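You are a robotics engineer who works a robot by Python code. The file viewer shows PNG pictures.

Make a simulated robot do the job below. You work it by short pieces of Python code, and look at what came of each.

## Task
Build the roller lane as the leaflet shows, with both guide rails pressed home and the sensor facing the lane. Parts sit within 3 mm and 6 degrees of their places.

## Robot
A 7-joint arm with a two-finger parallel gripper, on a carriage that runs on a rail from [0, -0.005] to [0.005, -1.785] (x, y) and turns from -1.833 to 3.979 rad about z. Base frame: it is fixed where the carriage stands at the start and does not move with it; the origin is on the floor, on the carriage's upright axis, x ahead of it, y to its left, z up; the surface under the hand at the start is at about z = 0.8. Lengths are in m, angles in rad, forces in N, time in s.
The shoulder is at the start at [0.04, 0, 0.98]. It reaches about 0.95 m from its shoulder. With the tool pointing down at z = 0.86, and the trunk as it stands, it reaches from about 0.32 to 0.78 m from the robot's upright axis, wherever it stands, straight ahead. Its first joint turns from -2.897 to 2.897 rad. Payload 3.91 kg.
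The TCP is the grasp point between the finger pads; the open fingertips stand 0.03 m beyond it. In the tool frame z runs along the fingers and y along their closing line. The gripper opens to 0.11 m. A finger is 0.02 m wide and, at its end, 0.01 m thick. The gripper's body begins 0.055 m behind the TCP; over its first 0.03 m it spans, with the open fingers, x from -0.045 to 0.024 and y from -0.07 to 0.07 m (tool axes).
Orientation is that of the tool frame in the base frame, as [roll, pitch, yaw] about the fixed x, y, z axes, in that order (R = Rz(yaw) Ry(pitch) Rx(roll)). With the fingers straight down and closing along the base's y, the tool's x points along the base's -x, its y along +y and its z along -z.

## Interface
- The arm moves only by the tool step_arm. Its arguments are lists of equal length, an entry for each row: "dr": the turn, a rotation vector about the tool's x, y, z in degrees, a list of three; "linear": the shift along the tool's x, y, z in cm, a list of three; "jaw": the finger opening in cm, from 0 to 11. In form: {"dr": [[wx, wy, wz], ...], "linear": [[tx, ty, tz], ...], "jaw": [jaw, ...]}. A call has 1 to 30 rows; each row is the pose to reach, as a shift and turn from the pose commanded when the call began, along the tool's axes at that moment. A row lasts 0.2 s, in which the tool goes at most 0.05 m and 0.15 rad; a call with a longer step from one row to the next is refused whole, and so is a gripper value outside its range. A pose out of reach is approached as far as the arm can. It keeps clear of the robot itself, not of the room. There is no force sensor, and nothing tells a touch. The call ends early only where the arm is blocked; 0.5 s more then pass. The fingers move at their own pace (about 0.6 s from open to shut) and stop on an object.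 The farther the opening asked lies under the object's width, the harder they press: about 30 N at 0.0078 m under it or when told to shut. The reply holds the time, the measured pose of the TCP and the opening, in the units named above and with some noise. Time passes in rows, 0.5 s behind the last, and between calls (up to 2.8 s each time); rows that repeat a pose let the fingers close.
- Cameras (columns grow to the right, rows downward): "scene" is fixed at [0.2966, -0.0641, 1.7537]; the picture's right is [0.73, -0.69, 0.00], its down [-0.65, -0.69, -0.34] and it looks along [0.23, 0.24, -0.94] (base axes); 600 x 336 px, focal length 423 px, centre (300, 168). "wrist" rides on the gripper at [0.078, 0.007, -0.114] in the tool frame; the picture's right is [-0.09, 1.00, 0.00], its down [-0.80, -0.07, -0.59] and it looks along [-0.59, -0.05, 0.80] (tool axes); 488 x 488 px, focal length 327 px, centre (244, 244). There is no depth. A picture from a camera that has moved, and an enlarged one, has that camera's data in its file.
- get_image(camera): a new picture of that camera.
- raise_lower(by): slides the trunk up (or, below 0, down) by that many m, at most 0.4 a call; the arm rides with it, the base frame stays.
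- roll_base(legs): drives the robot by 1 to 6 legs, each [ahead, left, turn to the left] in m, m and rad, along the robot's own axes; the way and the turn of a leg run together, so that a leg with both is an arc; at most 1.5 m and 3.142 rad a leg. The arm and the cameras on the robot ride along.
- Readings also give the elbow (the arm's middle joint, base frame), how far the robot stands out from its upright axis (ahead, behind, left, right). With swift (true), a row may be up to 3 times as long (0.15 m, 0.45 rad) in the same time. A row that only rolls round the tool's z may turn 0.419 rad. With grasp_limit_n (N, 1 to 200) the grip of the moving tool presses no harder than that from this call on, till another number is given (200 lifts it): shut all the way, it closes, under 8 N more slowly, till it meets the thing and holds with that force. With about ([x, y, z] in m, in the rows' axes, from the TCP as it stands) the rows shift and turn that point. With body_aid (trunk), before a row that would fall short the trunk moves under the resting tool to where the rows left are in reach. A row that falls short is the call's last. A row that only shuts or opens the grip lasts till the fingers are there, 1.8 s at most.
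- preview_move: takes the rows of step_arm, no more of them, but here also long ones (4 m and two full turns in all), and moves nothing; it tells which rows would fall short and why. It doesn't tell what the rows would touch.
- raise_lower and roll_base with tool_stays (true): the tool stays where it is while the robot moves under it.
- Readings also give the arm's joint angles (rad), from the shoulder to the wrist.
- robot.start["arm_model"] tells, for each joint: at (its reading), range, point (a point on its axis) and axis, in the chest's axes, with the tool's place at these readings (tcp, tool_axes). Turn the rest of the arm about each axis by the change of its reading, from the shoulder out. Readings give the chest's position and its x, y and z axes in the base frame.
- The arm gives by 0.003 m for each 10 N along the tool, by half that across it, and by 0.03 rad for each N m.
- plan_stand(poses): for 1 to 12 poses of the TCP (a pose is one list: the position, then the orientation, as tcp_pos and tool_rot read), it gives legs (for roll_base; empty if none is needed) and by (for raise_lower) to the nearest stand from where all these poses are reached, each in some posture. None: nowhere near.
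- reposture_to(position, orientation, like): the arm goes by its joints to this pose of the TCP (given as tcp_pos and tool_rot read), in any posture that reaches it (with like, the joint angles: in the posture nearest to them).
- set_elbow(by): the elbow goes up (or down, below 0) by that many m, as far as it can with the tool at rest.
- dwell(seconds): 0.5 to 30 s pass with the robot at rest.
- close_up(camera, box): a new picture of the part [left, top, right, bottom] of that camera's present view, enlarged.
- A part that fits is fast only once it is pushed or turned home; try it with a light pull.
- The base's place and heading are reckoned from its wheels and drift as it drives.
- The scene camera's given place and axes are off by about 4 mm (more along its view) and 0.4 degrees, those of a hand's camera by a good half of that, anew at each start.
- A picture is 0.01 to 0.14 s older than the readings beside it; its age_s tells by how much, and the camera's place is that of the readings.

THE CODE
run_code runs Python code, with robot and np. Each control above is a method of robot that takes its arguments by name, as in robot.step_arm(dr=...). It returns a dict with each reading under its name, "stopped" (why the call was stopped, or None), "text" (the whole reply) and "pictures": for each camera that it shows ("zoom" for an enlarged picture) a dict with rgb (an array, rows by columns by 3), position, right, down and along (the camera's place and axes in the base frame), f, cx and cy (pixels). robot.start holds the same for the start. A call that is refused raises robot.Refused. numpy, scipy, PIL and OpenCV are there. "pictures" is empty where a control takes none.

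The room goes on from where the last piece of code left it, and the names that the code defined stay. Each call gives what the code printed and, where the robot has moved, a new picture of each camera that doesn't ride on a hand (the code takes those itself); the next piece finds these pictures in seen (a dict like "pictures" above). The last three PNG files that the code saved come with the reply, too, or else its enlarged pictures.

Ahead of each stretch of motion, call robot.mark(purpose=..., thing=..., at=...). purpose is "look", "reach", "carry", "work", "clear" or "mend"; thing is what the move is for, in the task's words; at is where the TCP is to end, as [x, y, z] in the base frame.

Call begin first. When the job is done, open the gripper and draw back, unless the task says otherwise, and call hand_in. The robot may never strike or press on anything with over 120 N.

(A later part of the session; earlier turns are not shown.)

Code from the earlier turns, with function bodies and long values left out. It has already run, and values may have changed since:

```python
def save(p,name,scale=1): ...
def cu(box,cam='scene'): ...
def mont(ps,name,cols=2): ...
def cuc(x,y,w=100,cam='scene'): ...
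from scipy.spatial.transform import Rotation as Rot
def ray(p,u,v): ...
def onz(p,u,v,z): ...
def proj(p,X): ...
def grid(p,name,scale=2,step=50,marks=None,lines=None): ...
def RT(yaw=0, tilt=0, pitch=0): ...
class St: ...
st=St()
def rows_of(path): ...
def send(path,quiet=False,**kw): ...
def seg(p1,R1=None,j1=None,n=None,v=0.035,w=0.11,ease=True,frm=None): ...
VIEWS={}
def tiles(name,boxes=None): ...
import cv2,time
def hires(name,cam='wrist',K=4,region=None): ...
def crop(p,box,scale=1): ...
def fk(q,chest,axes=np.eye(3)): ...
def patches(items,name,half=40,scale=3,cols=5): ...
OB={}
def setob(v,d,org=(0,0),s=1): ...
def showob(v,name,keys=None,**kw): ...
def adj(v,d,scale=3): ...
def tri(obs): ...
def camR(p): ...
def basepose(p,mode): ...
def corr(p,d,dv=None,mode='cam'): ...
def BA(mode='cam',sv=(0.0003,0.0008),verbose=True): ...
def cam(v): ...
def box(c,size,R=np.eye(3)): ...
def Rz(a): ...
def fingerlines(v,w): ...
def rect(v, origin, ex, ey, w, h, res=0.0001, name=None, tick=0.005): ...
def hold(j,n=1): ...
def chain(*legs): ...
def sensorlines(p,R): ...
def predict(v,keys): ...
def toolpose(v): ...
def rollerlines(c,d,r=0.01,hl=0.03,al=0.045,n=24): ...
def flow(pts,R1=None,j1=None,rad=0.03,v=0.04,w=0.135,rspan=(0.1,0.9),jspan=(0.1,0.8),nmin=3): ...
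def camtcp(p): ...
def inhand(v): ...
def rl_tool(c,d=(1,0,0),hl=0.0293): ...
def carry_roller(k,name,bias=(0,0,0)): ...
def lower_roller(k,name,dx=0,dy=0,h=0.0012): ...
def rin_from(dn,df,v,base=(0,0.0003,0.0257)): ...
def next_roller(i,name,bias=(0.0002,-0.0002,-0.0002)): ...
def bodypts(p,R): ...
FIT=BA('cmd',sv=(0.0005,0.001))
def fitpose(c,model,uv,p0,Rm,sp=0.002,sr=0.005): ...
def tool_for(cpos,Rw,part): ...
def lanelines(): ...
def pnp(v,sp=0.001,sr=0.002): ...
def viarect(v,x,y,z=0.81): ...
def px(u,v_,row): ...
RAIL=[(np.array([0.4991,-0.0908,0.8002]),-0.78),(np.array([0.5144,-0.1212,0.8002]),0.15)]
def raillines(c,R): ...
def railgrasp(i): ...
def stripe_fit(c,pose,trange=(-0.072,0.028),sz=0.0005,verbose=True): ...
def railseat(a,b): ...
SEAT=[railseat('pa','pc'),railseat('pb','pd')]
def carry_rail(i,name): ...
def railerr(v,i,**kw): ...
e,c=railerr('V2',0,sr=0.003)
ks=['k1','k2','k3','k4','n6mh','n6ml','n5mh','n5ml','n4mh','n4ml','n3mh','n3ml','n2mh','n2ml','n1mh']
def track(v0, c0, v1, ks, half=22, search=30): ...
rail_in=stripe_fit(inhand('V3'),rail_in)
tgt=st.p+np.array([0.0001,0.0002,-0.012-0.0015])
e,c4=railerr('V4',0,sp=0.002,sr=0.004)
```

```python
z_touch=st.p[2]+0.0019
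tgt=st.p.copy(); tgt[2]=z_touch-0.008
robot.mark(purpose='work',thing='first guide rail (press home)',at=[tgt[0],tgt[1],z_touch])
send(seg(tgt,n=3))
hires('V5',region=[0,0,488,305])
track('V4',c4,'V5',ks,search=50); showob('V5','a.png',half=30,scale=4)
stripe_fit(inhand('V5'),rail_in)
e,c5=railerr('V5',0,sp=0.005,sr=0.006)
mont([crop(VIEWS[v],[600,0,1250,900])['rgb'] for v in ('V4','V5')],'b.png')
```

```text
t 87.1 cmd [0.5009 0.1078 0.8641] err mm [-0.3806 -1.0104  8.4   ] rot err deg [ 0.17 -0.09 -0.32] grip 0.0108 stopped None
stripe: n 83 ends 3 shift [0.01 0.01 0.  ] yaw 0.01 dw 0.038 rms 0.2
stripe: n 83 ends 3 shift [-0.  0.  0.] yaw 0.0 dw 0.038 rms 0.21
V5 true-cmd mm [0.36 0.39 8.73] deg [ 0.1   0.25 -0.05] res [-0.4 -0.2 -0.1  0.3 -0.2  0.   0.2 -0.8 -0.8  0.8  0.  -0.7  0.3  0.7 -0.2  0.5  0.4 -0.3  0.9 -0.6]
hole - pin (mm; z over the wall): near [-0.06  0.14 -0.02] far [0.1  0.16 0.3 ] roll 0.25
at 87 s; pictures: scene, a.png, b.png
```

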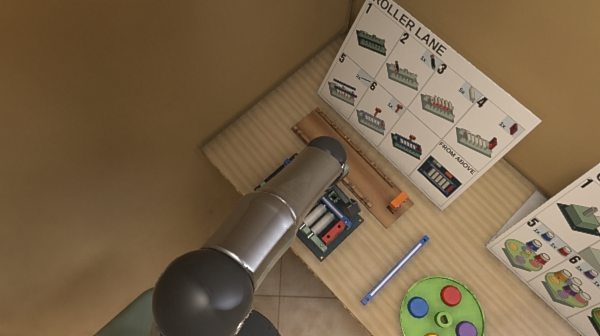

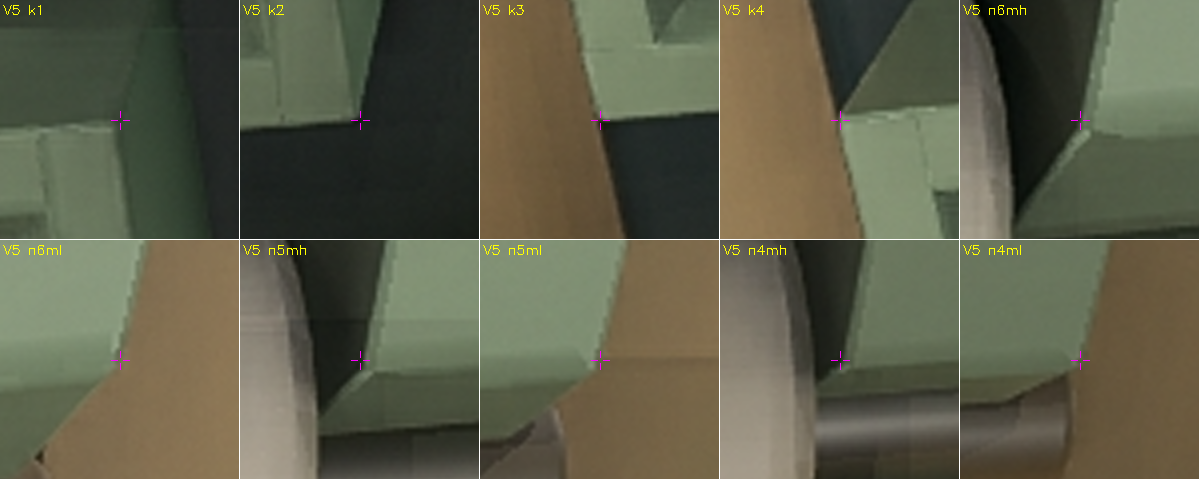

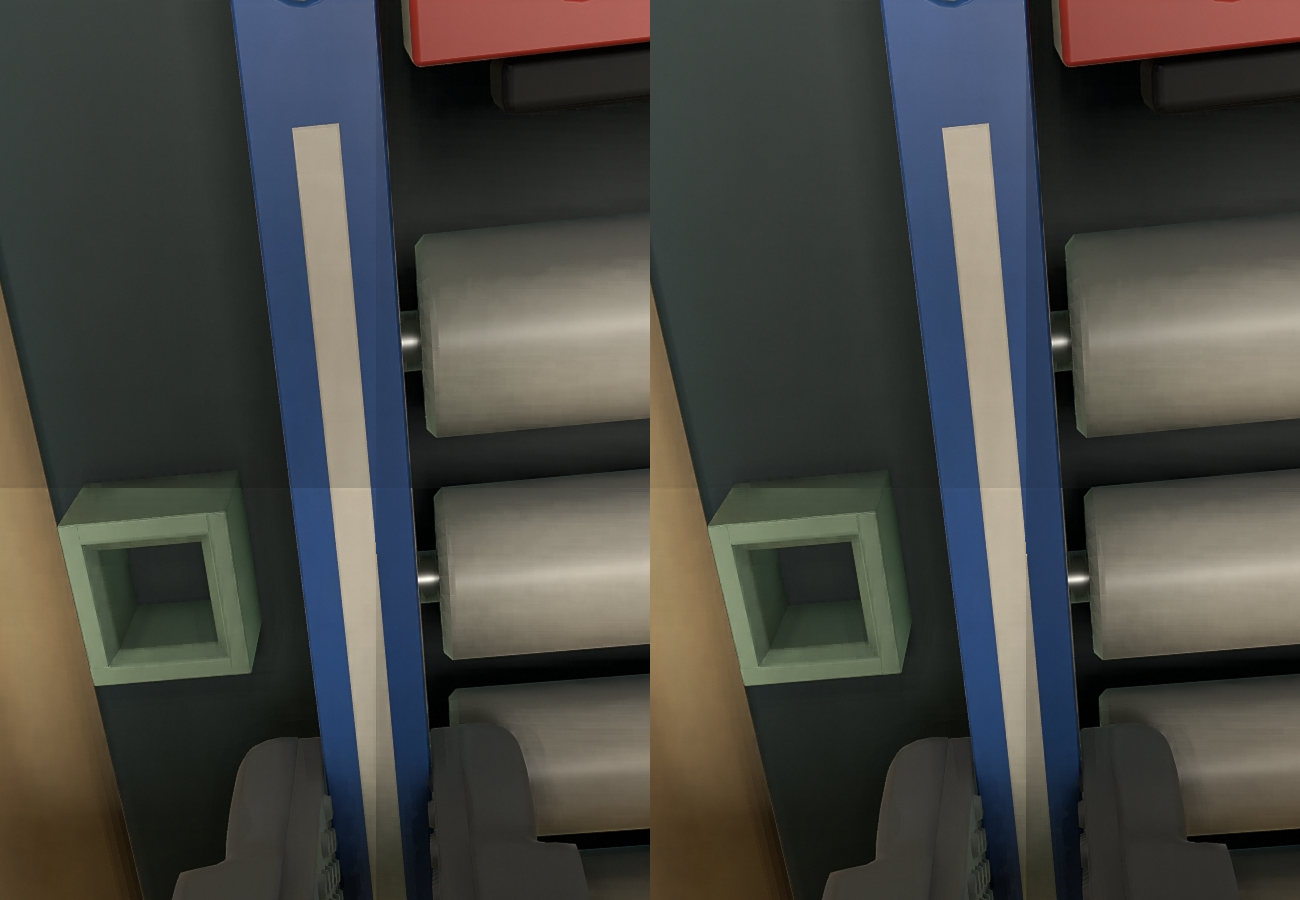

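```python
z_home=st.p[2]+0.0087
tgt=st.p.copy(); tgt[2]=z_home+0.0022
robot.mark(purpose='work',thing='first guide rail (try with a light pull)',at=[tgt[0],tgt[1],z_home])
send(seg(tgt,n=3))
hires('V6',region=[0,0,488,305])
track('V5',c5,'V6',ks,search=40)
stripe_fit(inhand('V6'),rail_in)
e,c6=railerr('V6',0,sp=0.005,sr=0.006)
mont([crop(VIEWS[v],[600,0,1250,900])['rgb'] for v in ('V5','V6')],'b.png')
```

```text
t 88.0 cmd [0.5009 0.1078 0.875 ] err mm [-0.3806 -1.0104 -2.5   ] rot err deg [ 0.17  0.03 -0.32] grip 0.0108 stopped None
stripe: n 83 ends 3 shift [ 0.01 -0.01  0.  ] yaw 0.014 dw 0.039 rms 0.22
stripe: n 83 ends 3 shift [-0. -0.  0.] yaw 0.0 dw 0.039 rms 0.22
V6 true-cmd mm [ 0.27  0.39 -2.1 ] deg [ 0.11  0.15 -0.08] res [-0.2 -0.2  0.  -0.4  0.1 -0.  -0.2  0.2  0.3  0.5 -0.2  0.3 -0.4 -0.1  0.1 -0.4 -0.2  0.1  0.2 -0.2 -0.1  0.1  0.3 -0.2  0.1  0.   0.2  0.3]
hole - pin (mm; z over the wall): near [-0.13  0.15  0.04] far [0.11 0.17 0.39] roll 0.15
at 88 s; pictures: scene, b.png
```

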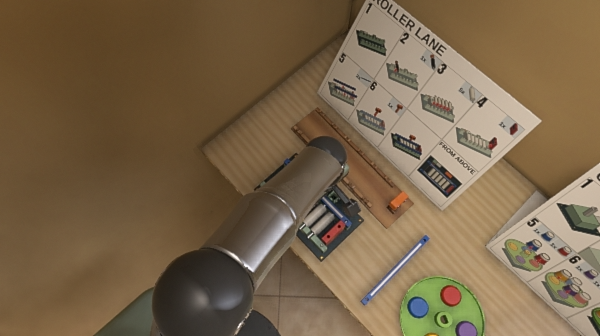

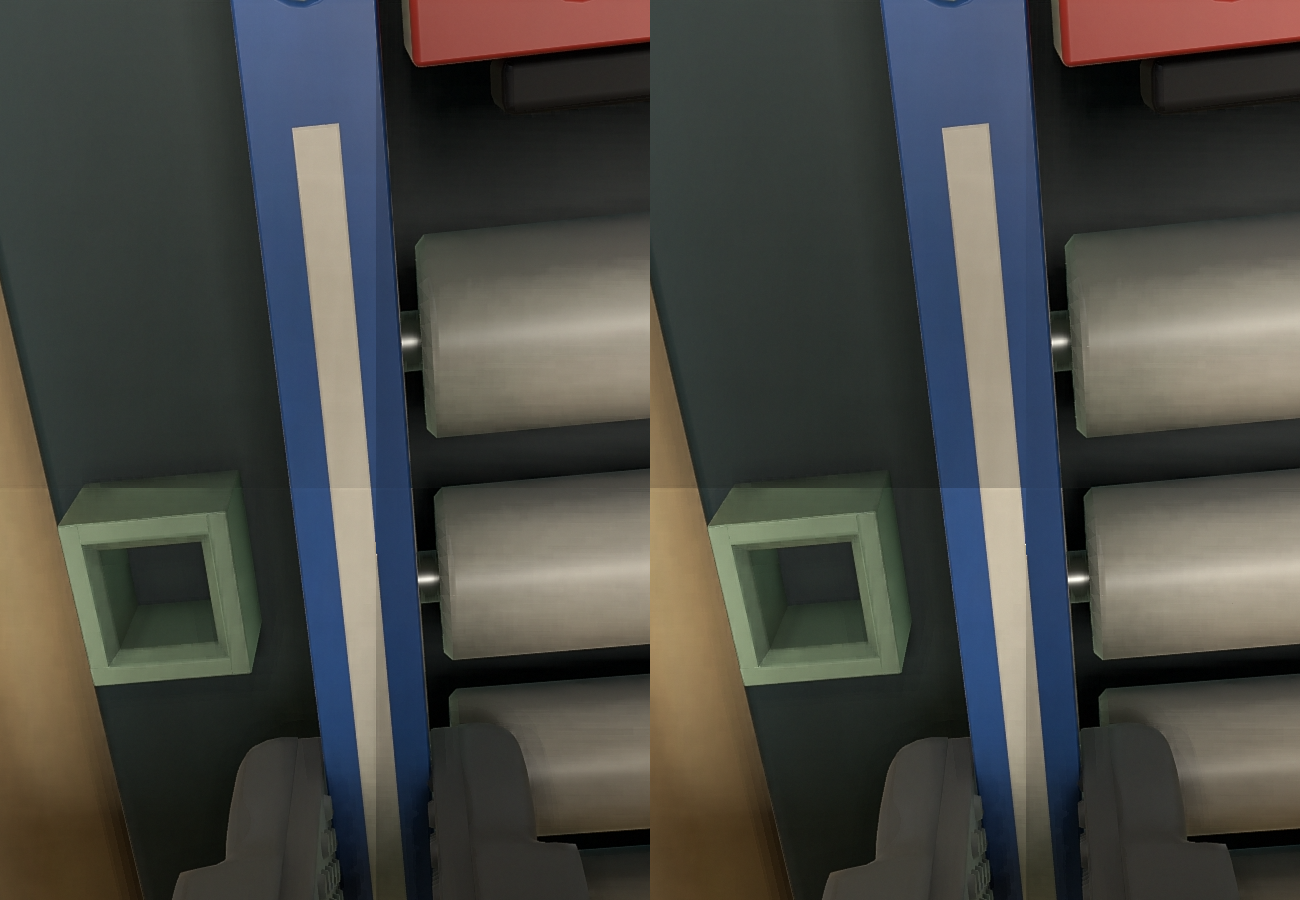

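```python
robot.mark(purpose='clear',thing='first guide rail',at=(st.p+[0,0,0.04]).tolist())
send(hold(2.0))
hires('V7',region=[0,0,488,305])
track('V6',c6,'V7',ks,search=40)
tp,tR,c7=pnp('V7',sp=0.005,sr=0.006)
stripe_fit(c7,(SEAT[0][0],Rz(SEAT[0][1])))
```

```text
t 88.6 cmd [0.5009 0.1078 0.875 ] err mm [-0.3806  1.0896  0.2   ] rot err deg [ 0.17 -0.09 -0.32] grip 0.0199 stopped None
V7 true-cmd mm [0.54 0.39 1.58] deg [ 0.04  0.   -0.09] res [-0.  -0.3 -0.4  0.4  0.2 -0.1 -0.  -0.1  0.1  0.5 -0.1  0.3 -0.4 -0.2  0.3 -0.5 -0.1 -0.   0.5 -0.2  0.1  0.1 -0.1 -0.1 -0.4  0.1  0.2 -0. ]
stripe: n 83 ends 3 shift [ 0.16 -0.01  0.  ] yaw -0.076 dw 0.04 rms 0.25
stripe: n 83 ends 3 shift [-0.  0.  0.] yaw -0.0 dw 0.039 rms 0.25
at 89 s; pictures: scene, 583_zoom.png, 584_zoom.png, 585_zoom.png
```

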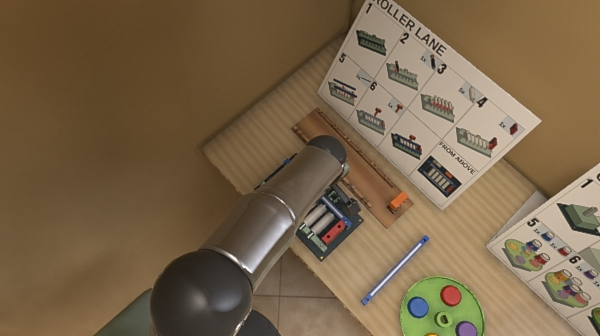

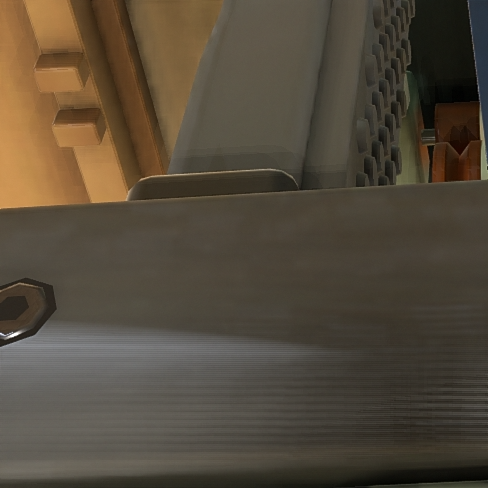

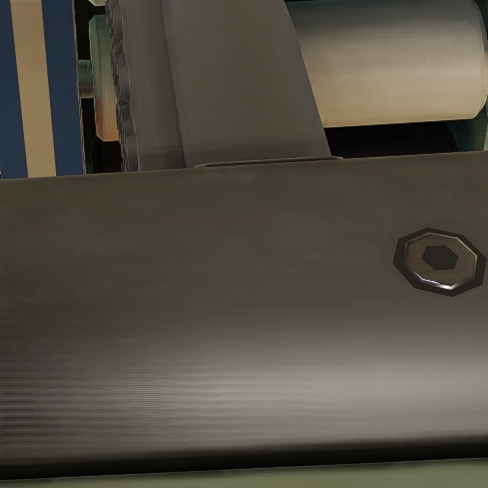

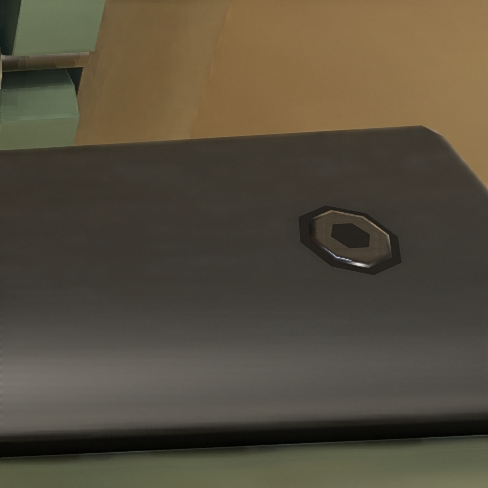

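```python
g,Rg=railgrasp(1)
print('blue cap top',tri([(cam('W0'),np.array([267.5,128.5])),(cam('A'),np.array([41,64.5])*4)])[0])
path=flow([st.p+[0,0,0.05],[g[0],g[1],0.925],[g[0],g[1],0.885]],Rg,2.2,rad=[0.025,0.025],rspan=(0.12,0.86),jspan=(0.3,0.8))
pv=robot.preview_move(**rows_of(path+[(g,Rg,2.2)]))['text']; print(len(path),pv)
robot.mark(purpose='reach',thing='second guide rail',at=g.tolist())
send(path)
hires('X0')
r2=stripe_fit(cam('X0'),(RAIL[1][0],Rz(RAIL[1][1])),trange=(-0.07,0.06))
grid(crop(cam('X0'),[300,0,1400,1200]),'a.png',1,100,lines=raillines(RAIL[1][0],Rz(RAIL[1][1])))
save(cu([255,150,375,265]),'b.png',2)
```

```text
blue cap top [ 0.4893 -0.2074  0.809 ]
16 every row is in reach
t 92.3 cmd [ 0.5064 -0.1213  0.885 ] err mm [-0.4003 -0.2791 -0.9   ] rot err deg [ 0.15  0.23 -0.12] grip 0.0217 stopped None
stripe: n 83 ends 3 shift [-0.26  0.14  0.  ] yaw 0.045 dw 0.035 rms 0.22
stripe: n 83 ends 3 shift [-0. -0.  0.] yaw 0.0 dw 0.034 rms 0.26
at 92 s; pictures: scene, a.png, b.png
```

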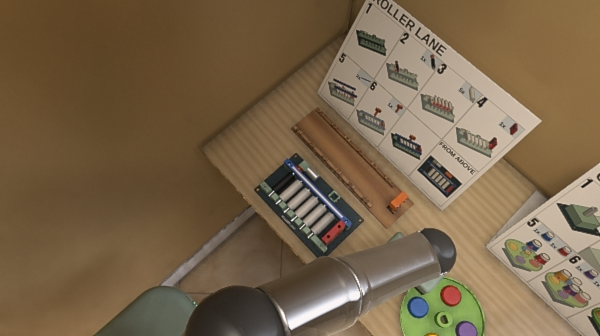

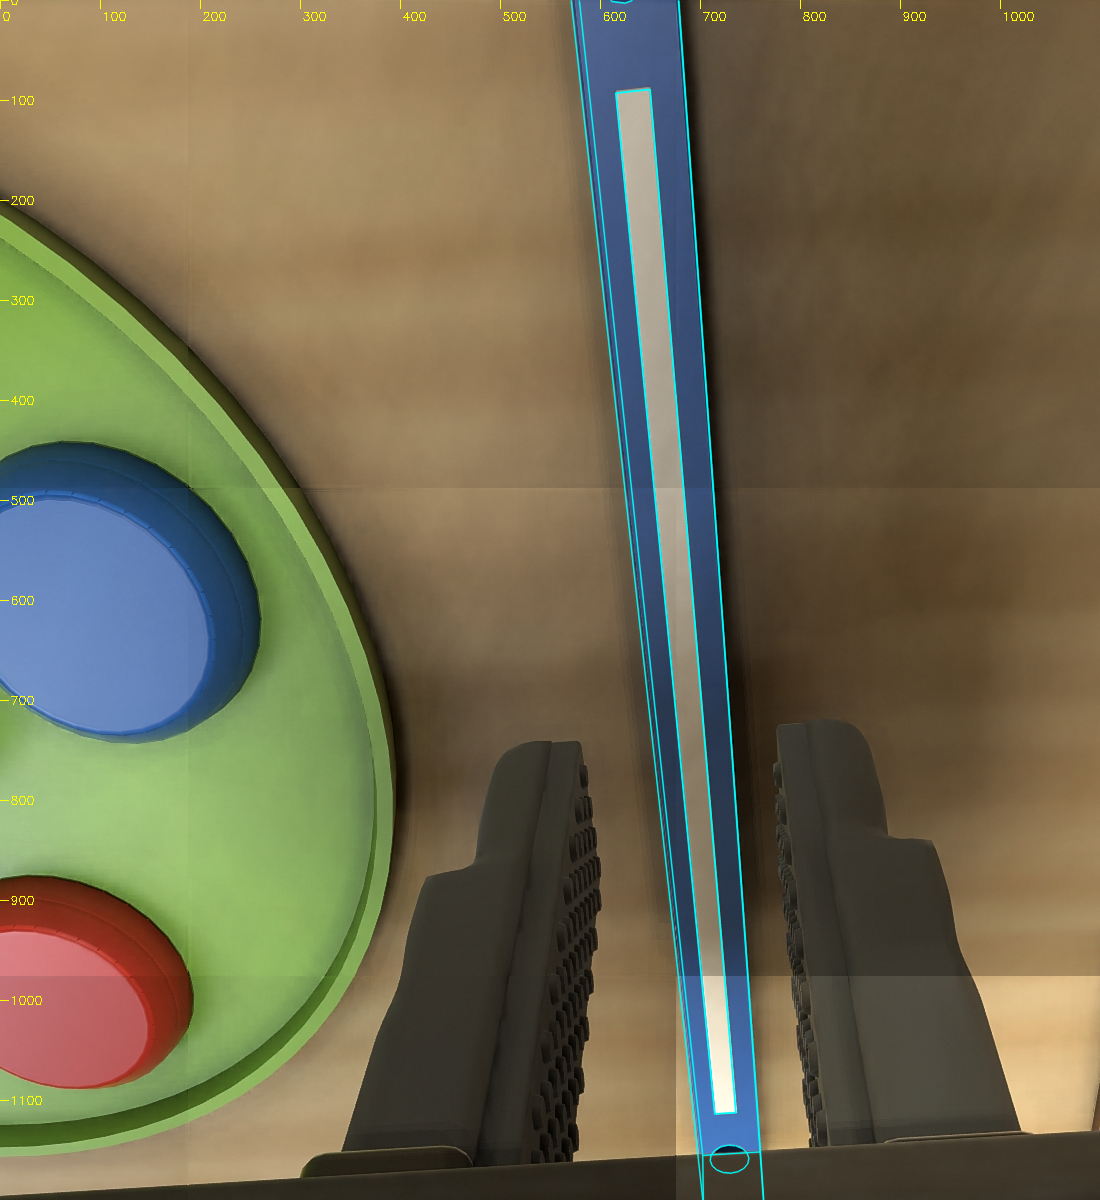

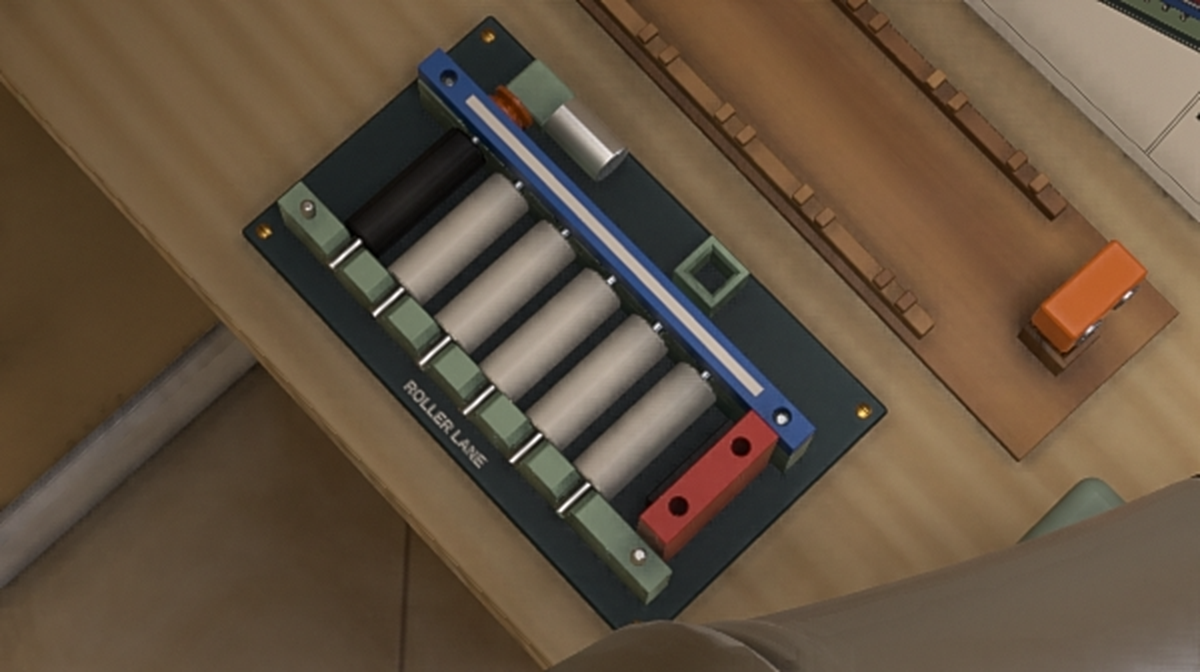

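```python
send(flow([g],Rg,2.2))
send(hold(0.0))
hires('X1',region=[122,0,366,305])
rail_in=(st.R.T@(RAIL[1][0]-st.p),st.R.T@Rz(RAIL[1][1]))
rail_in=stripe_fit(inhand('X1'),rail_in); print(rail_in)
path,pf=carry_rail(1,'X2')
c=inhand('X1')
mont([grid(crop(c,b),None,2,50,lines=raillines(*rail_in)) for b in ([800,0,1100,400],[850,780,1150,1180])],'a.png')
```

```text
t 93.5 cmd [ 0.5064 -0.1213  0.8347] err mm [ 0.1997  0.3209 -0.4   ] rot err deg [ 0.15  0.23 -0.12] grip 0.0217 stopped None
t 94.1 cmd [ 0.5064 -0.1213  0.8347] err mm [ 0.4997  0.4209 -0.5   ] rot err deg [ 0.15  0.23 -0.12] grip 0.0109 stopped None
stripe: n 83 ends 3 shift [-0.5   0.04  0.  ] yaw 0.008 dw 0.016 rms 0.25
stripe: n 83 ends 3 shift [0. 0. 0.] yaw 0.0 dw 0.016 rms 0.27
(array([-0.0075,  0.0001,  0.0345]), array([[-1.    ,  0.0001,  0.    ],
       [ 0.0001,  1.    , -0.    ],
       [ 0.    ,  0.    , -1.    ]]))
[ 0.514 -0.121  0.812] ends [ 0.618 -0.121] [ 0.41  -0.121]
[ 0.514 -0.121  0.836] ends [ 0.618 -0.121] [ 0.41  -0.121]
[ 0.514 -0.121  0.874] ends [ 0.618 -0.121] [ 0.41  -0.121]
[ 0.51  -0.109  0.9  ] ends [ 0.614 -0.1  ] [ 0.406 -0.118]
[ 0.503 -0.089  0.903] ends [ 0.605 -0.066] [ 0.402 -0.111]
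[ 0.497 -0.071  0.903] ends [ 0.595 -0.035] [ 0.399 -0.106]
[ 0.491 -0.054  0.903] ends [ 0.583 -0.006] [ 0.399 -0.102]
[ 0.485 -0.039  0.903] ends [0.571 0.021] [ 0.4   -0.098]
[ 0.48  -0.023  0.903] ends [0.557 0.047] [ 0.403 -0.094]
[ 0.474 -0.008  0.903] ends [0.541 0.071] [ 0.407 -0.088]
[0.468 0.007 0.903] ends [0.524 0.094] [ 0.413 -0.081]
[0.462 0.022 0.903] ends [0.506 0.116] [ 0.418 -0.072]
[0.456 0.038 0.903] ends [0.487 0.138] [ 0.425 -0.061]
[0.449 0.056 0.903] ends [0.467 0.159] [ 0.431 -0.046]
[0.441 0.078 0.903] ends [0.445 0.182] [ 0.436 -0.026]
[0.429 0.109 0.9  ] ends [0.429 0.213] [0.43  0.005]
[0.427 0.117 0.879] ends [0.427 0.221] [0.427 0.013]
[0.427 0.117 0.868] ends [0.427 0.221] [0.427 0.013]
every row is in reach
at 94 s; pictures: scene, a.png
```

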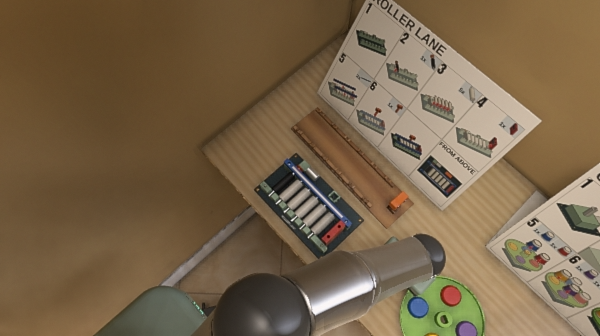

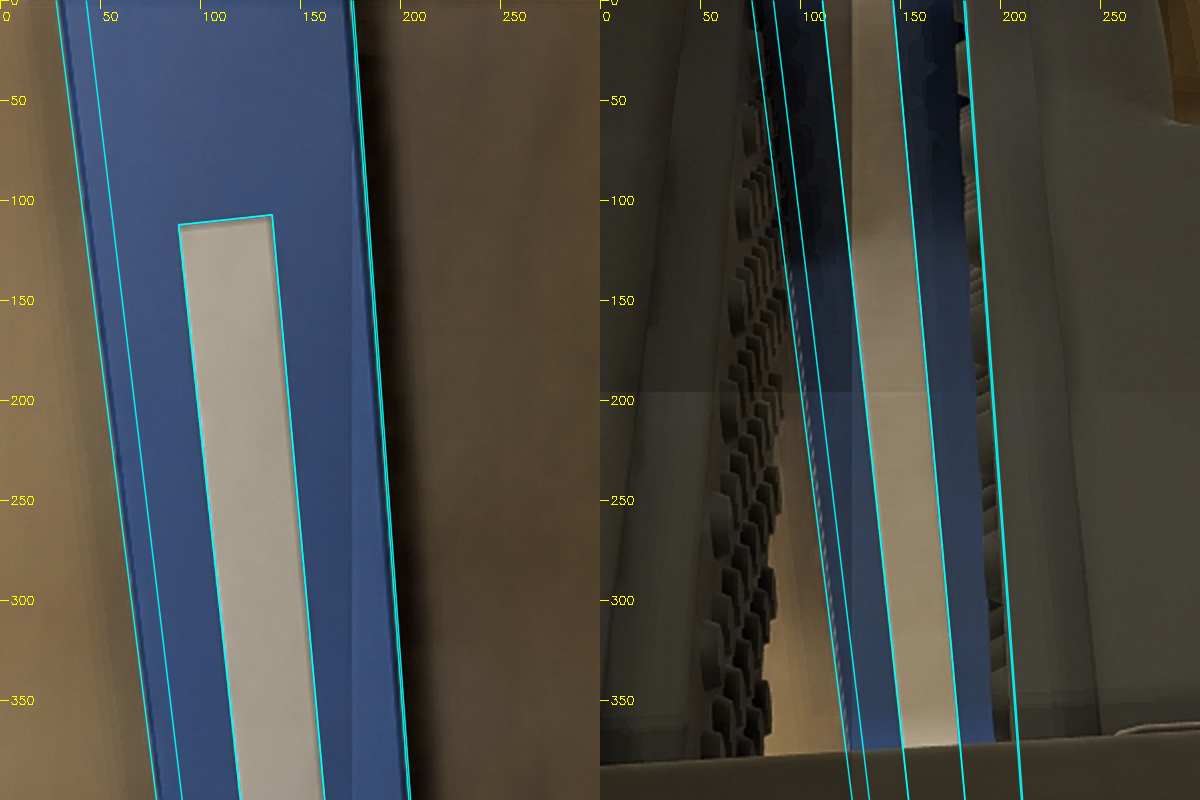

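```python
robot.mark(purpose='carry',thing='second guide rail',at=pf.tolist())
send(path)
hires('X2')
rail_in=stripe_fit(inhand('X2'),rail_in)
grid(crop(cam('X2'),[0,0,1600,1200],0.8),'a.png',1,100,lines=raillines(st.p+st.R@rail_in[0],st.R@rail_in[1])+raillines(SEAT[0][0],Rz(SEAT[0][1])))
print(st.out['joint angles'])
```

```text
t 98.1 cmd [0.4271 0.1091 0.9025] err mm [-0.5689 -0.3561 -1.7   ] rot err deg [-0.06  0.21  0.1 ] grip 0.0109 stopped None
stripe: n 83 ends 3 shift [-0.01 -0.01  0.  ] yaw -0.066 dw 0.026 rms 0.32
stripe: n 83 ends 3 shift [ 0. -0.  0.] yaw -0.0 dw 0.026 rms 0.32
[-0.096, 0.243, 0.202, 2.14, -0.07, 0.768, -1.23]
at 98 s; pictures: scene, a.png
```

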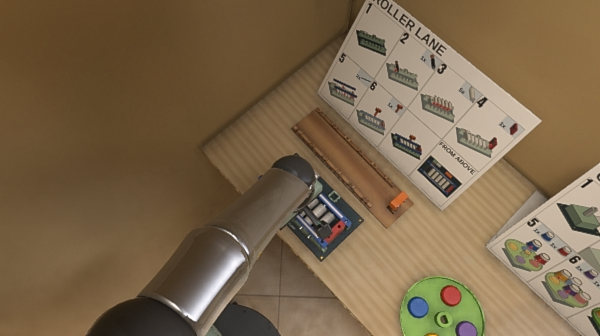

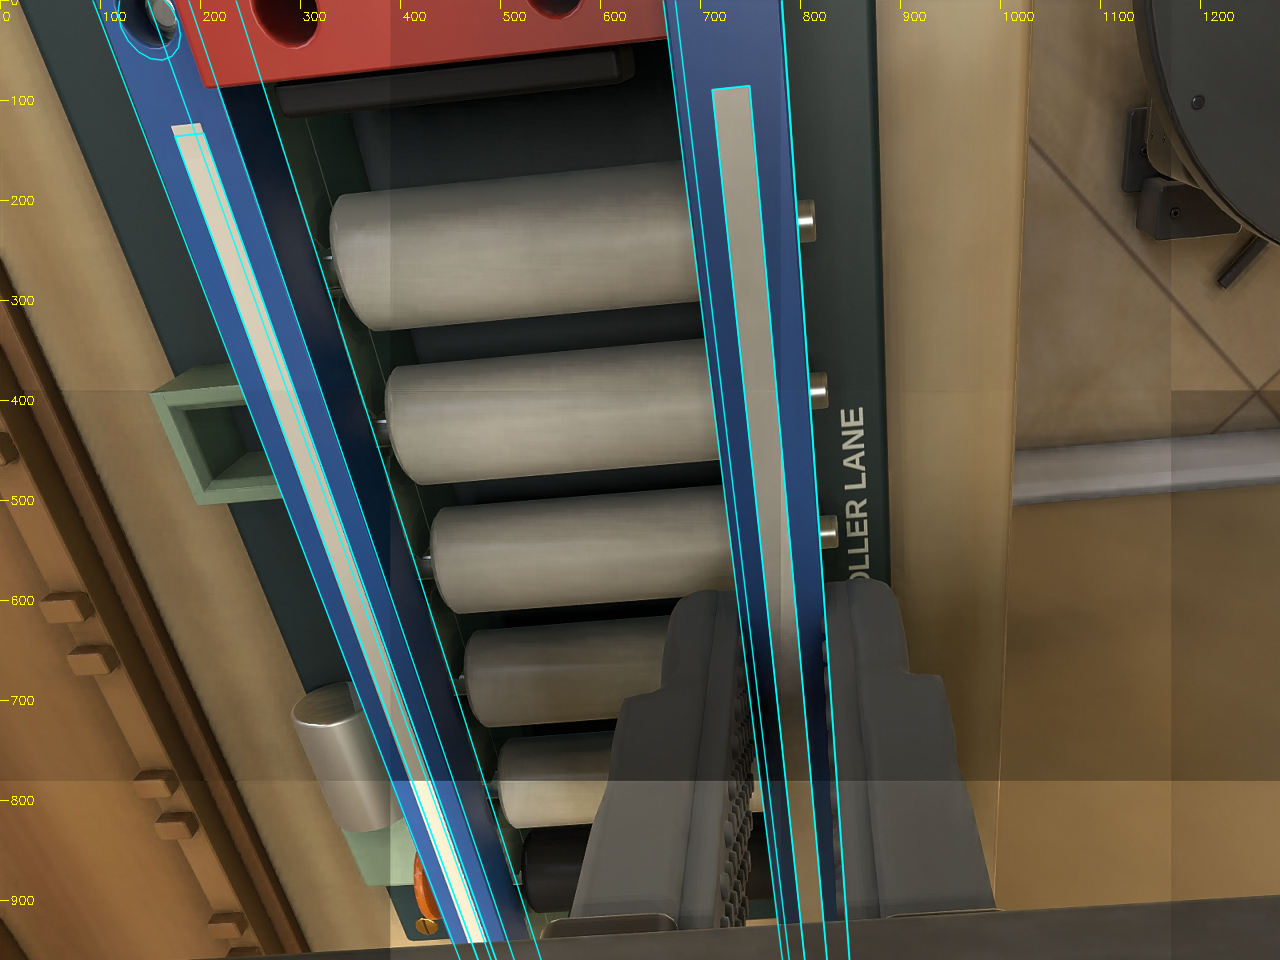

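```python
X=FIT['X']
tk=[]
for i,y in enumerate((0.088,0.096,0.104,0.112)): X['tx%d'%i]=np.array([0.4125,y,0.8066]); tk.append('tx%d'%i)
for src in ('A','B','R1'):
    track(src,cam(src),'X2',tk,half=32,search=30); print(src,[ (OB[('X2',k)]-proj(cam('X2'),X[k])).round(1).tolist() for k in tk if ('X2',k) in OB])
track('R1',cam('R1'),'X2',tk,half=32,search=30)
r1=stripe_fit(c7,(SEAT[0][0],Rz(SEAT[0][1])),verbose=False)
X['st1']=r1[0]+r1[1]@np.array([-0.08,0,0.0142])
predict('X2',['k3','k4','sNW','st1']); showob('X2','a.png',half=30,scale=4)
```

```text
A [[-2.2, -6.9], [-2.8, -6.5], [-2.7, -6.3]]
B [[-2.9, -6.8], [-2.8, -7.1], [-2.7, -6.8]]
R1 [[-1.4, -1.8], [-1.3, -1.7], [-1.9, -1.0]]
at 98 s; pictures: a.png
```

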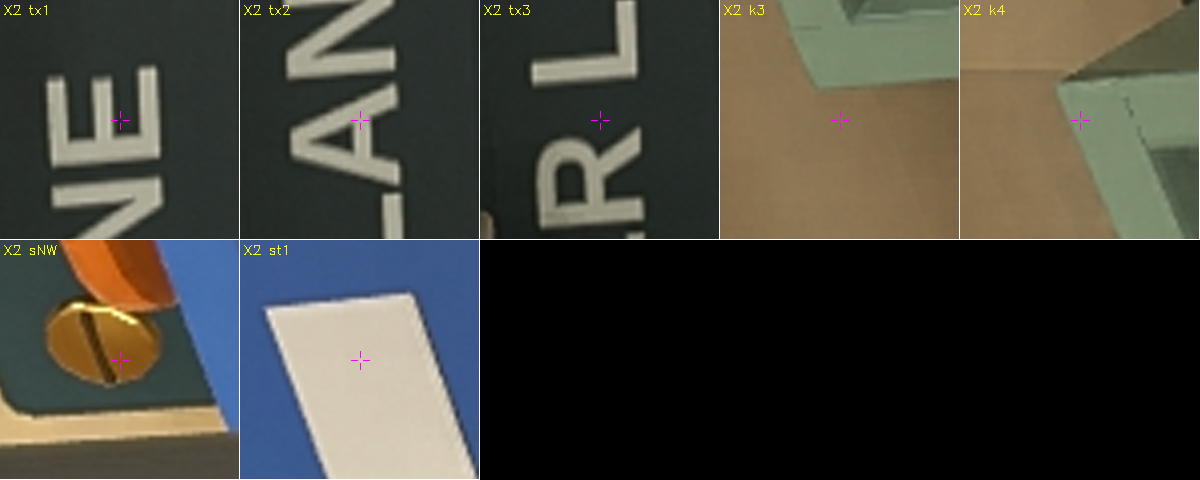

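```python
track('B',cam('B'),'X2',tk,half=32,search=30)
adj('X2',dict(k3=(-22,-31),k4=(-24,-36),sNW=(-20,-12),st1=(-21,-59)),4)
e,cX2=railerr('X2',1,sr=0.003)
print('reading rot',np.degrees(Rot.from_matrix(st.mR@st.R.T).as_rotvec()),'cam rot',np.degrees(Rot.from_matrix(camtcp(VIEWS['X2'])[1]@st.R.T).as_rotvec()))
print('first rail seen from here',);_=stripe_fit(cX2,r1,trange=(-0.07,0.06))
```

```text
X2 true-cmd mm [-0.14  1.26  0.23] deg [-0.1   0.15  0.11] res [ 0.2 -0.3  0.1  0.3  0.   0.3 -0.2 -0.3  0.1 -0.2  0.4 -0.2 -0.3  0.4]
hole - pin (mm; z over the wall): near [-0.16  1.21 30.19] far [-0.29  1.16 29.85] roll 0.15
reading rot [-0.0579  0.2057  0.0982] cam rot [-0.0479  0.1961  0.0607]
first rail seen from here
stripe: n 83 ends 3 shift [-0.05  0.01  0.  ] yaw -0.037 dw 0.081 rms 0.28
stripe: n 83 ends 3 shift [-0.  0.  0.] yaw -0.0 dw 0.081 rms 0.28
at 98 s; pictures: none, as the robot has not moved
```

```python
tgt=st.p+np.array([0.0002,-0.0009,-0.019])
send(seg(tgt,n=3))
hires('X3')
kx=['k3','k4','sNW','st1']
track('X2',cX2,'X3',kx,search=40); track('X2',cX2,'X3',tk[1:],half=32,search=40); showob('X3','a.png',half=30,scale=4)
rail_in=stripe_fit(inhand('X3'),rail_in)
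e,cX3=railerr('X3',1,sr=0.003)
_=stripe_fit(cX3,r1,trange=(-0.07,0.05))
```

```text
t 99.2 cmd [0.4273 0.1082 0.8835] err mm [ 0.1311 -0.2561 -0.1   ] rot err deg [-0.    0.21 -0.13] grip 0.0109 stopped None
stripe: n 83 ends 3 shift [ 0.   -0.01  0.  ] yaw -0.012 dw 0.024 rms 0.24
stripe: n 83 ends 3 shift [ 0. -0.  0.] yaw -0.0 dw 0.024 rms 0.24
X3 true-cmd mm [0.   0.59 0.83] deg [-0.06  0.12  0.07] res [ 0.1 -0.1  0.3 -0.3 -0.4  0.3  0.2  0.   0.1 -0.2  0.   0.3]
hole - pin (mm; z over the wall): near [ 0.14 -0.33 11.71] far [ 0.15 -0.37 11.53] roll 0.12
stripe: n 83 ends 3 shift [-0.06  0.05  0.  ] yaw -0.048 dw 0.082 rms 0.26
stripe: n 83 ends 3 shift [-0. -0.  0.] yaw 0.0 dw 0.082 rms 0.27
at 99 s; pictures: scene, a.png
```

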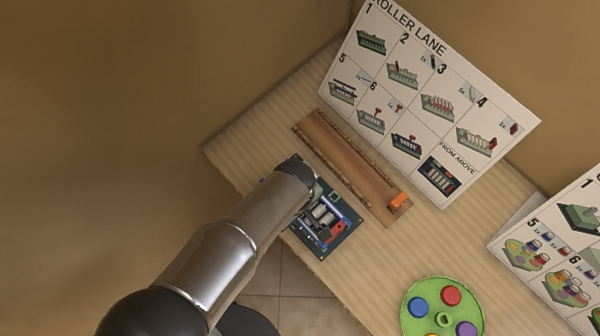

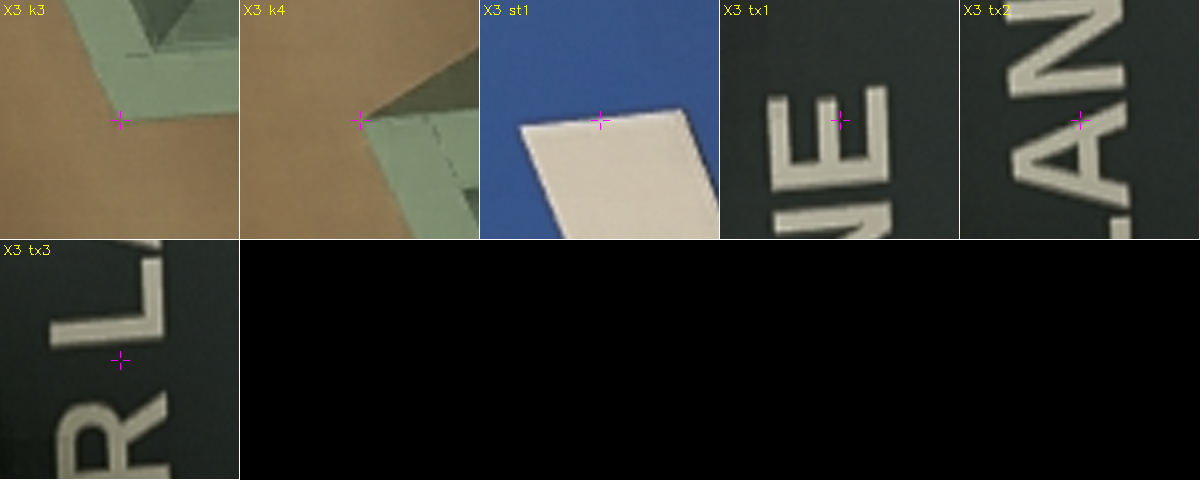

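```python
p1=st.p+np.array([-0.0001,0.0003,-0.0116]); p2=p1-[0,0,0.008]
robot.mark(purpose='work',thing='second guide rail (press home)',at=p1.tolist())
send(chain(dict(p1=p1,n=3,ease=False),dict(p1=p2,n=3,ease=False)))
hires('X4')
track('X3',cX3,'X4',kx,search=60); track('X3',cX3,'X4',tk[1:],half=32,search=60); showob('X4','a.png',half=30,scale=4)
stripe_fit(inhand('X4'),rail_in)
e,cX4=railerr('X4',1,sp=0.005,sr=0.004)
save(crop(VIEWS['X4'],[0,0,1500,1200],0.8),'b.png')
```

```text
t 100.6 cmd [0.4272 0.1085 0.8639] err mm [-0.7689  0.8439  8.2   ] rot err deg [-0.17  0.21  0.04] grip 0.0109 stopped None
stripe: n 83 ends 3 shift [0.   0.02 0.  ] yaw -0.007 dw 0.025 rms 0.25
stripe: n 83 ends 3 shift [-0.  0.  0.] yaw 0.0 dw 0.025 rms 0.25
X4 true-cmd mm [-0.26  0.7   9.73] deg [-0.08 -0.    0.09] res [-0.1  0.1  0.4  0.6 -0.4 -0.2  0.2 -0.5]
hole - pin (mm; z over the wall): near [-0.13  0.07  1.05] far [-0.16  0.02  0.79] roll -0.0
at 101 s; pictures: scene, a.png, b.png
```

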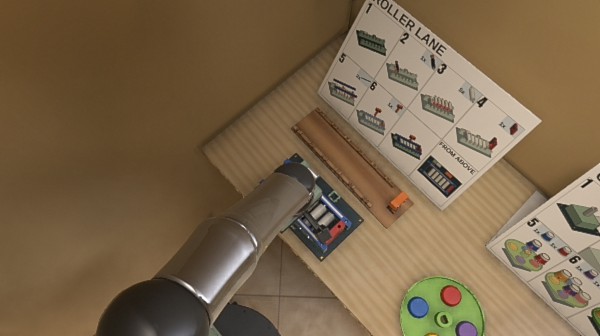

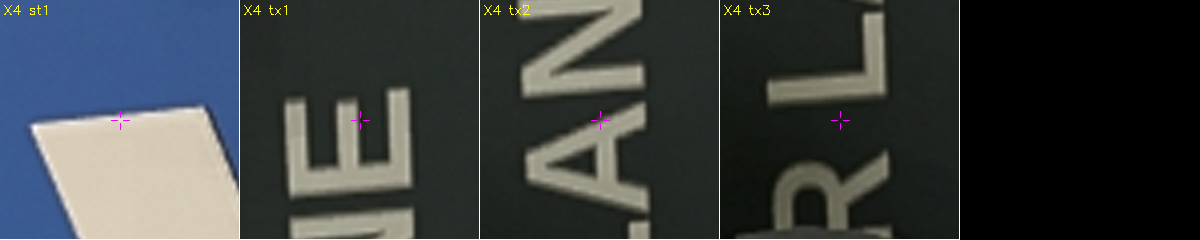

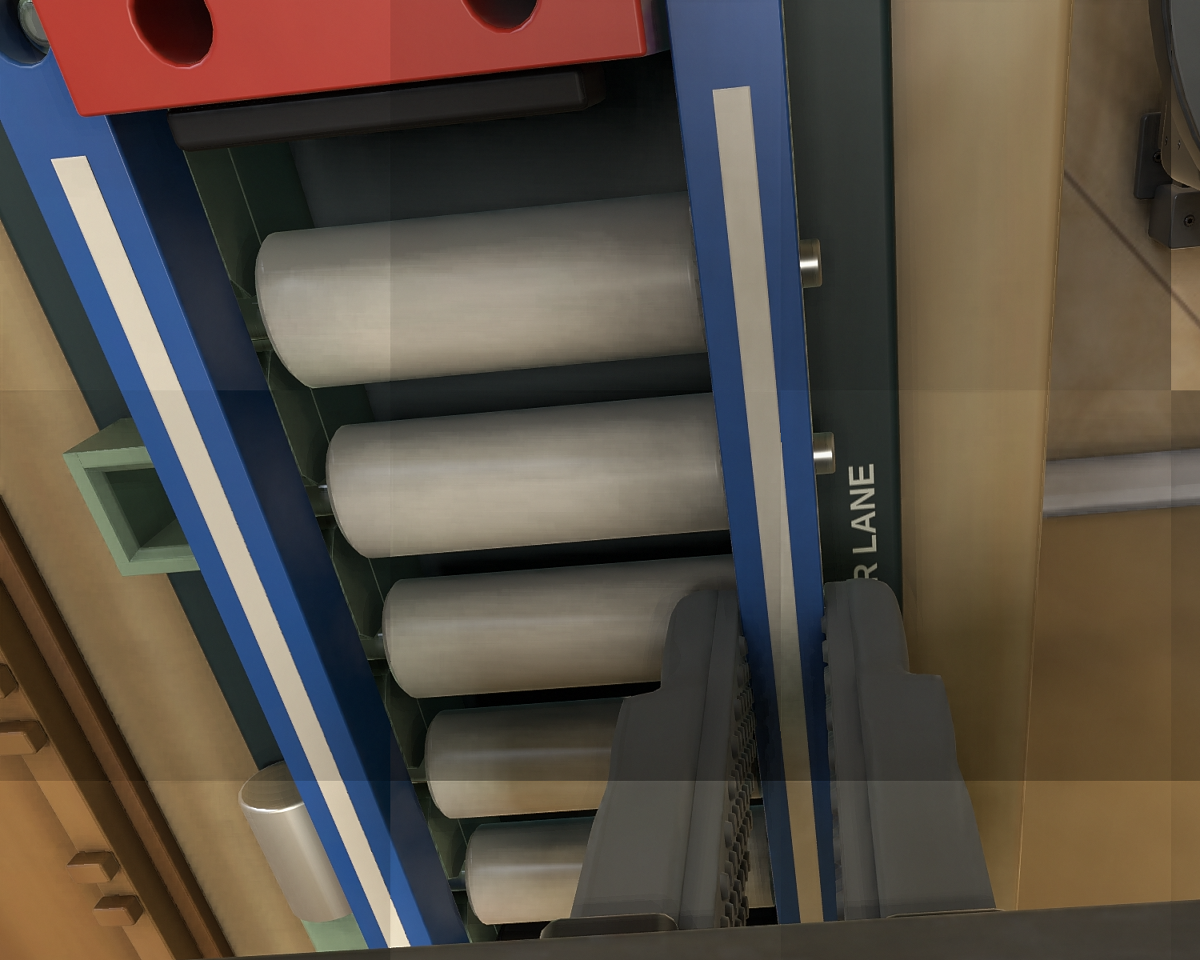

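```python
tgt=st.p.copy(); tgt[2]=0.8752
robot.mark(purpose='work',thing='second guide rail (try with a light pull)',at=[tgt[0],tgt[1],0.8736])
send(seg(tgt,n=3))
hires('X5')
track('X4',cX4,'X5',kx[:2]+['st1'],search=60); track('X4',cX4,'X5',tk[1:],half=32,search=60)
stripe_fit(inhand('X5'),rail_in)
e,cX5=railerr('X5',1,sp=0.005,sr=0.004)
for bx in ([20,120,220,330],[60,500,280,740],[1040,540,1140,720]):
    a,b=[cv2.cvtColor(crop(VIEWS[v],bx)['rgb'],cv2.COLOR_RGB2GRAY).astype(np.float32) for v in ('X4','X5')]
    print(cv2.phaseCorrelate(a,b,cv2.createHanningWindow(a.shape[::-1],cv2.CV_32F)))
mont([crop(VIEWS[v],[0,0,1200,900],0.5)['rgb'] for v in ('X4','X5')],'b.png')
```

```text
t 101.4 cmd [0.4272 0.1085 0.8752] err mm [-0.7689  0.8439 -3.1   ] rot err deg [-0.17  0.21  0.04] grip 0.0109 stopped None
stripe: n 83 ends 3 shift [0.01 0.   0.  ] yaw -0.013 dw 0.023 rms 0.23
stripe: n 83 ends 3 shift [-0.  0.  0.] yaw -0.0 dw 0.023 rms 0.23
X5 true-cmd mm [-0.25  0.62 -1.51] deg [-0.04  0.02  0.12] res [ 0.2  0.  -0.1  0.  -0.1  0.   0.1 -0.  -0.  -0.2 -0.1  0.2]
hole - pin (mm; z over the wall): near [-0.09  0.01  1.04] far [-0.23 -0.03  0.93] roll 0.02
((0.018598559759013256, -0.09830956954937164), 0.9737677819640548)
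((0.37473685156766123, 0.016365371990573863), 0.9783552370424624)
((-0.19733433153284352, 0.09975349946330425), 0.9658820388582018)
at 101 s; pictures: scene, b.png
```

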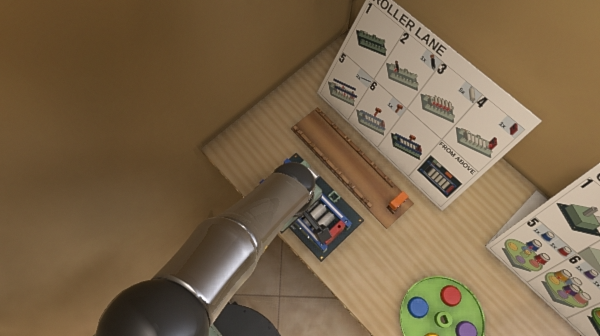

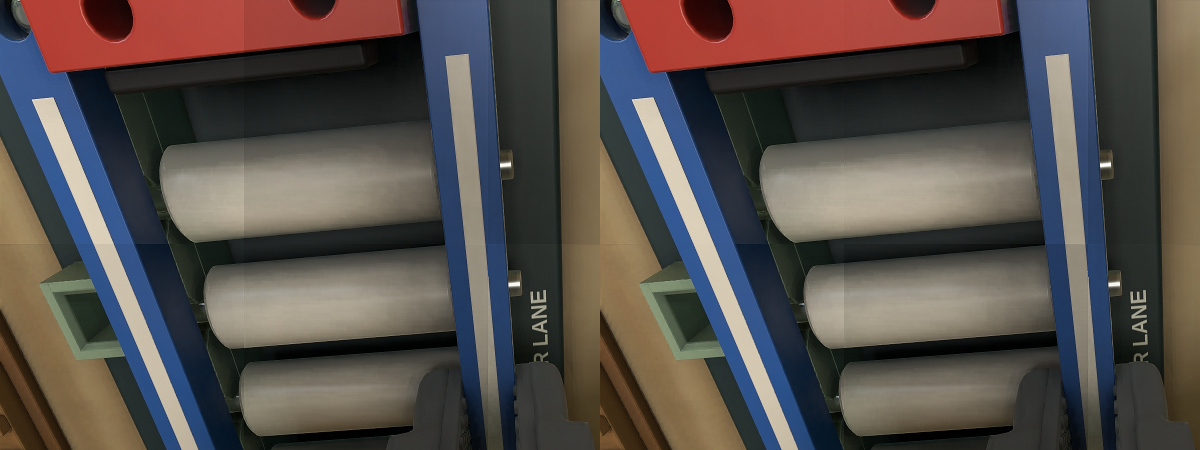

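```python
robot.mark(purpose='clear',thing='second guide rail',at=(st.p+[0,0,0.04]).tolist())
send(hold(2.0))
hires('X6')
track('X5',cX5,'X6',kx[:2]+['st1'],search=60); track('X5',cX5,'X6',tk[1:],half=32,search=60)
tp,tR,cX6=pnp('X6',sp=0.005,sr=0.004)
rise=tp[2]-(0.8752-0.00151); print('rise mm',rise*1000)
if rise>0.0012:
    X=FIT['X']; tsock=np.mean([X[k] for k in ('t1','t2','t3','t4')],0); print(tsock)
    g=np.array([tsock[0],tsock[1],0.890]); Rp=RT(88.2)
    path=flow([st.p+[0,0,0.07],[g[0],g[1],0.95],[g[0],g[1],0.922]],Rp,5.2,rad=[0.03,0.018],jspan=(0.2,0.75))
    pv=robot.preview_move(**rows_of(path+[(g,Rp,5.2)]))['text']; print(len(path),pv)
    robot.mark(purpose='reach',thing='sensor',at=g.tolist())
    send(path)
    hires('Y0')
    def senslines(b,R):
        L=box(b+R@np.array([0,0,0.027]),[0.012,0.012,0.054],R)+box(b+R@np.array([0,0,0.0641]),[0.039,0.017,0.021],R)
        for s in (-1,1):
            ring=[b+R@np.array([s*0.01+0.006*np.cos(q),-0.0103,0.0641+0.006*np.sin(q)]) for q in np.linspace(0,2*np.pi,17)]; L+=list(zip(ring[:-1],ring[1:]))
        return L
    SB=np.array([tsock[0],tsock[1],0.8055])
    grid(crop(cam('Y0'),[650,350,1300,950]),'a.png',2,100,lines=senslines(SB,Rz(-1.8))+box(tsock,[0.0216,0.0216,0],Rz(-1.8)))
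```

```text
t 102.0 cmd [0.4272 0.1085 0.8752] err mm [ 0.1311  0.5439 -1.5   ] rot err deg [-0.17  0.21  0.04] grip 0.0198 stopped None
X6 true-cmd mm [-0.2   0.62  0.91] deg [-0.06 -0.05  0.12] res [ 0.  -0.1 -0.2  0.1  0.   0.1 -0.3 -0.2  0.3  0.1  0.1 -0.1]
rise mm 2.419744267033841
[ 0.6123 -0.0221  0.8202]
10 every row is in reach
t 104.4 cmd [ 0.6123 -0.0221  0.922 ] err mm [-0.0741 -1.0651 -1.3   ] rot err deg [-0.23 -0.02  0.07] grip 0.0521 stopped None
at 104 s; pictures: scene, a.png
```

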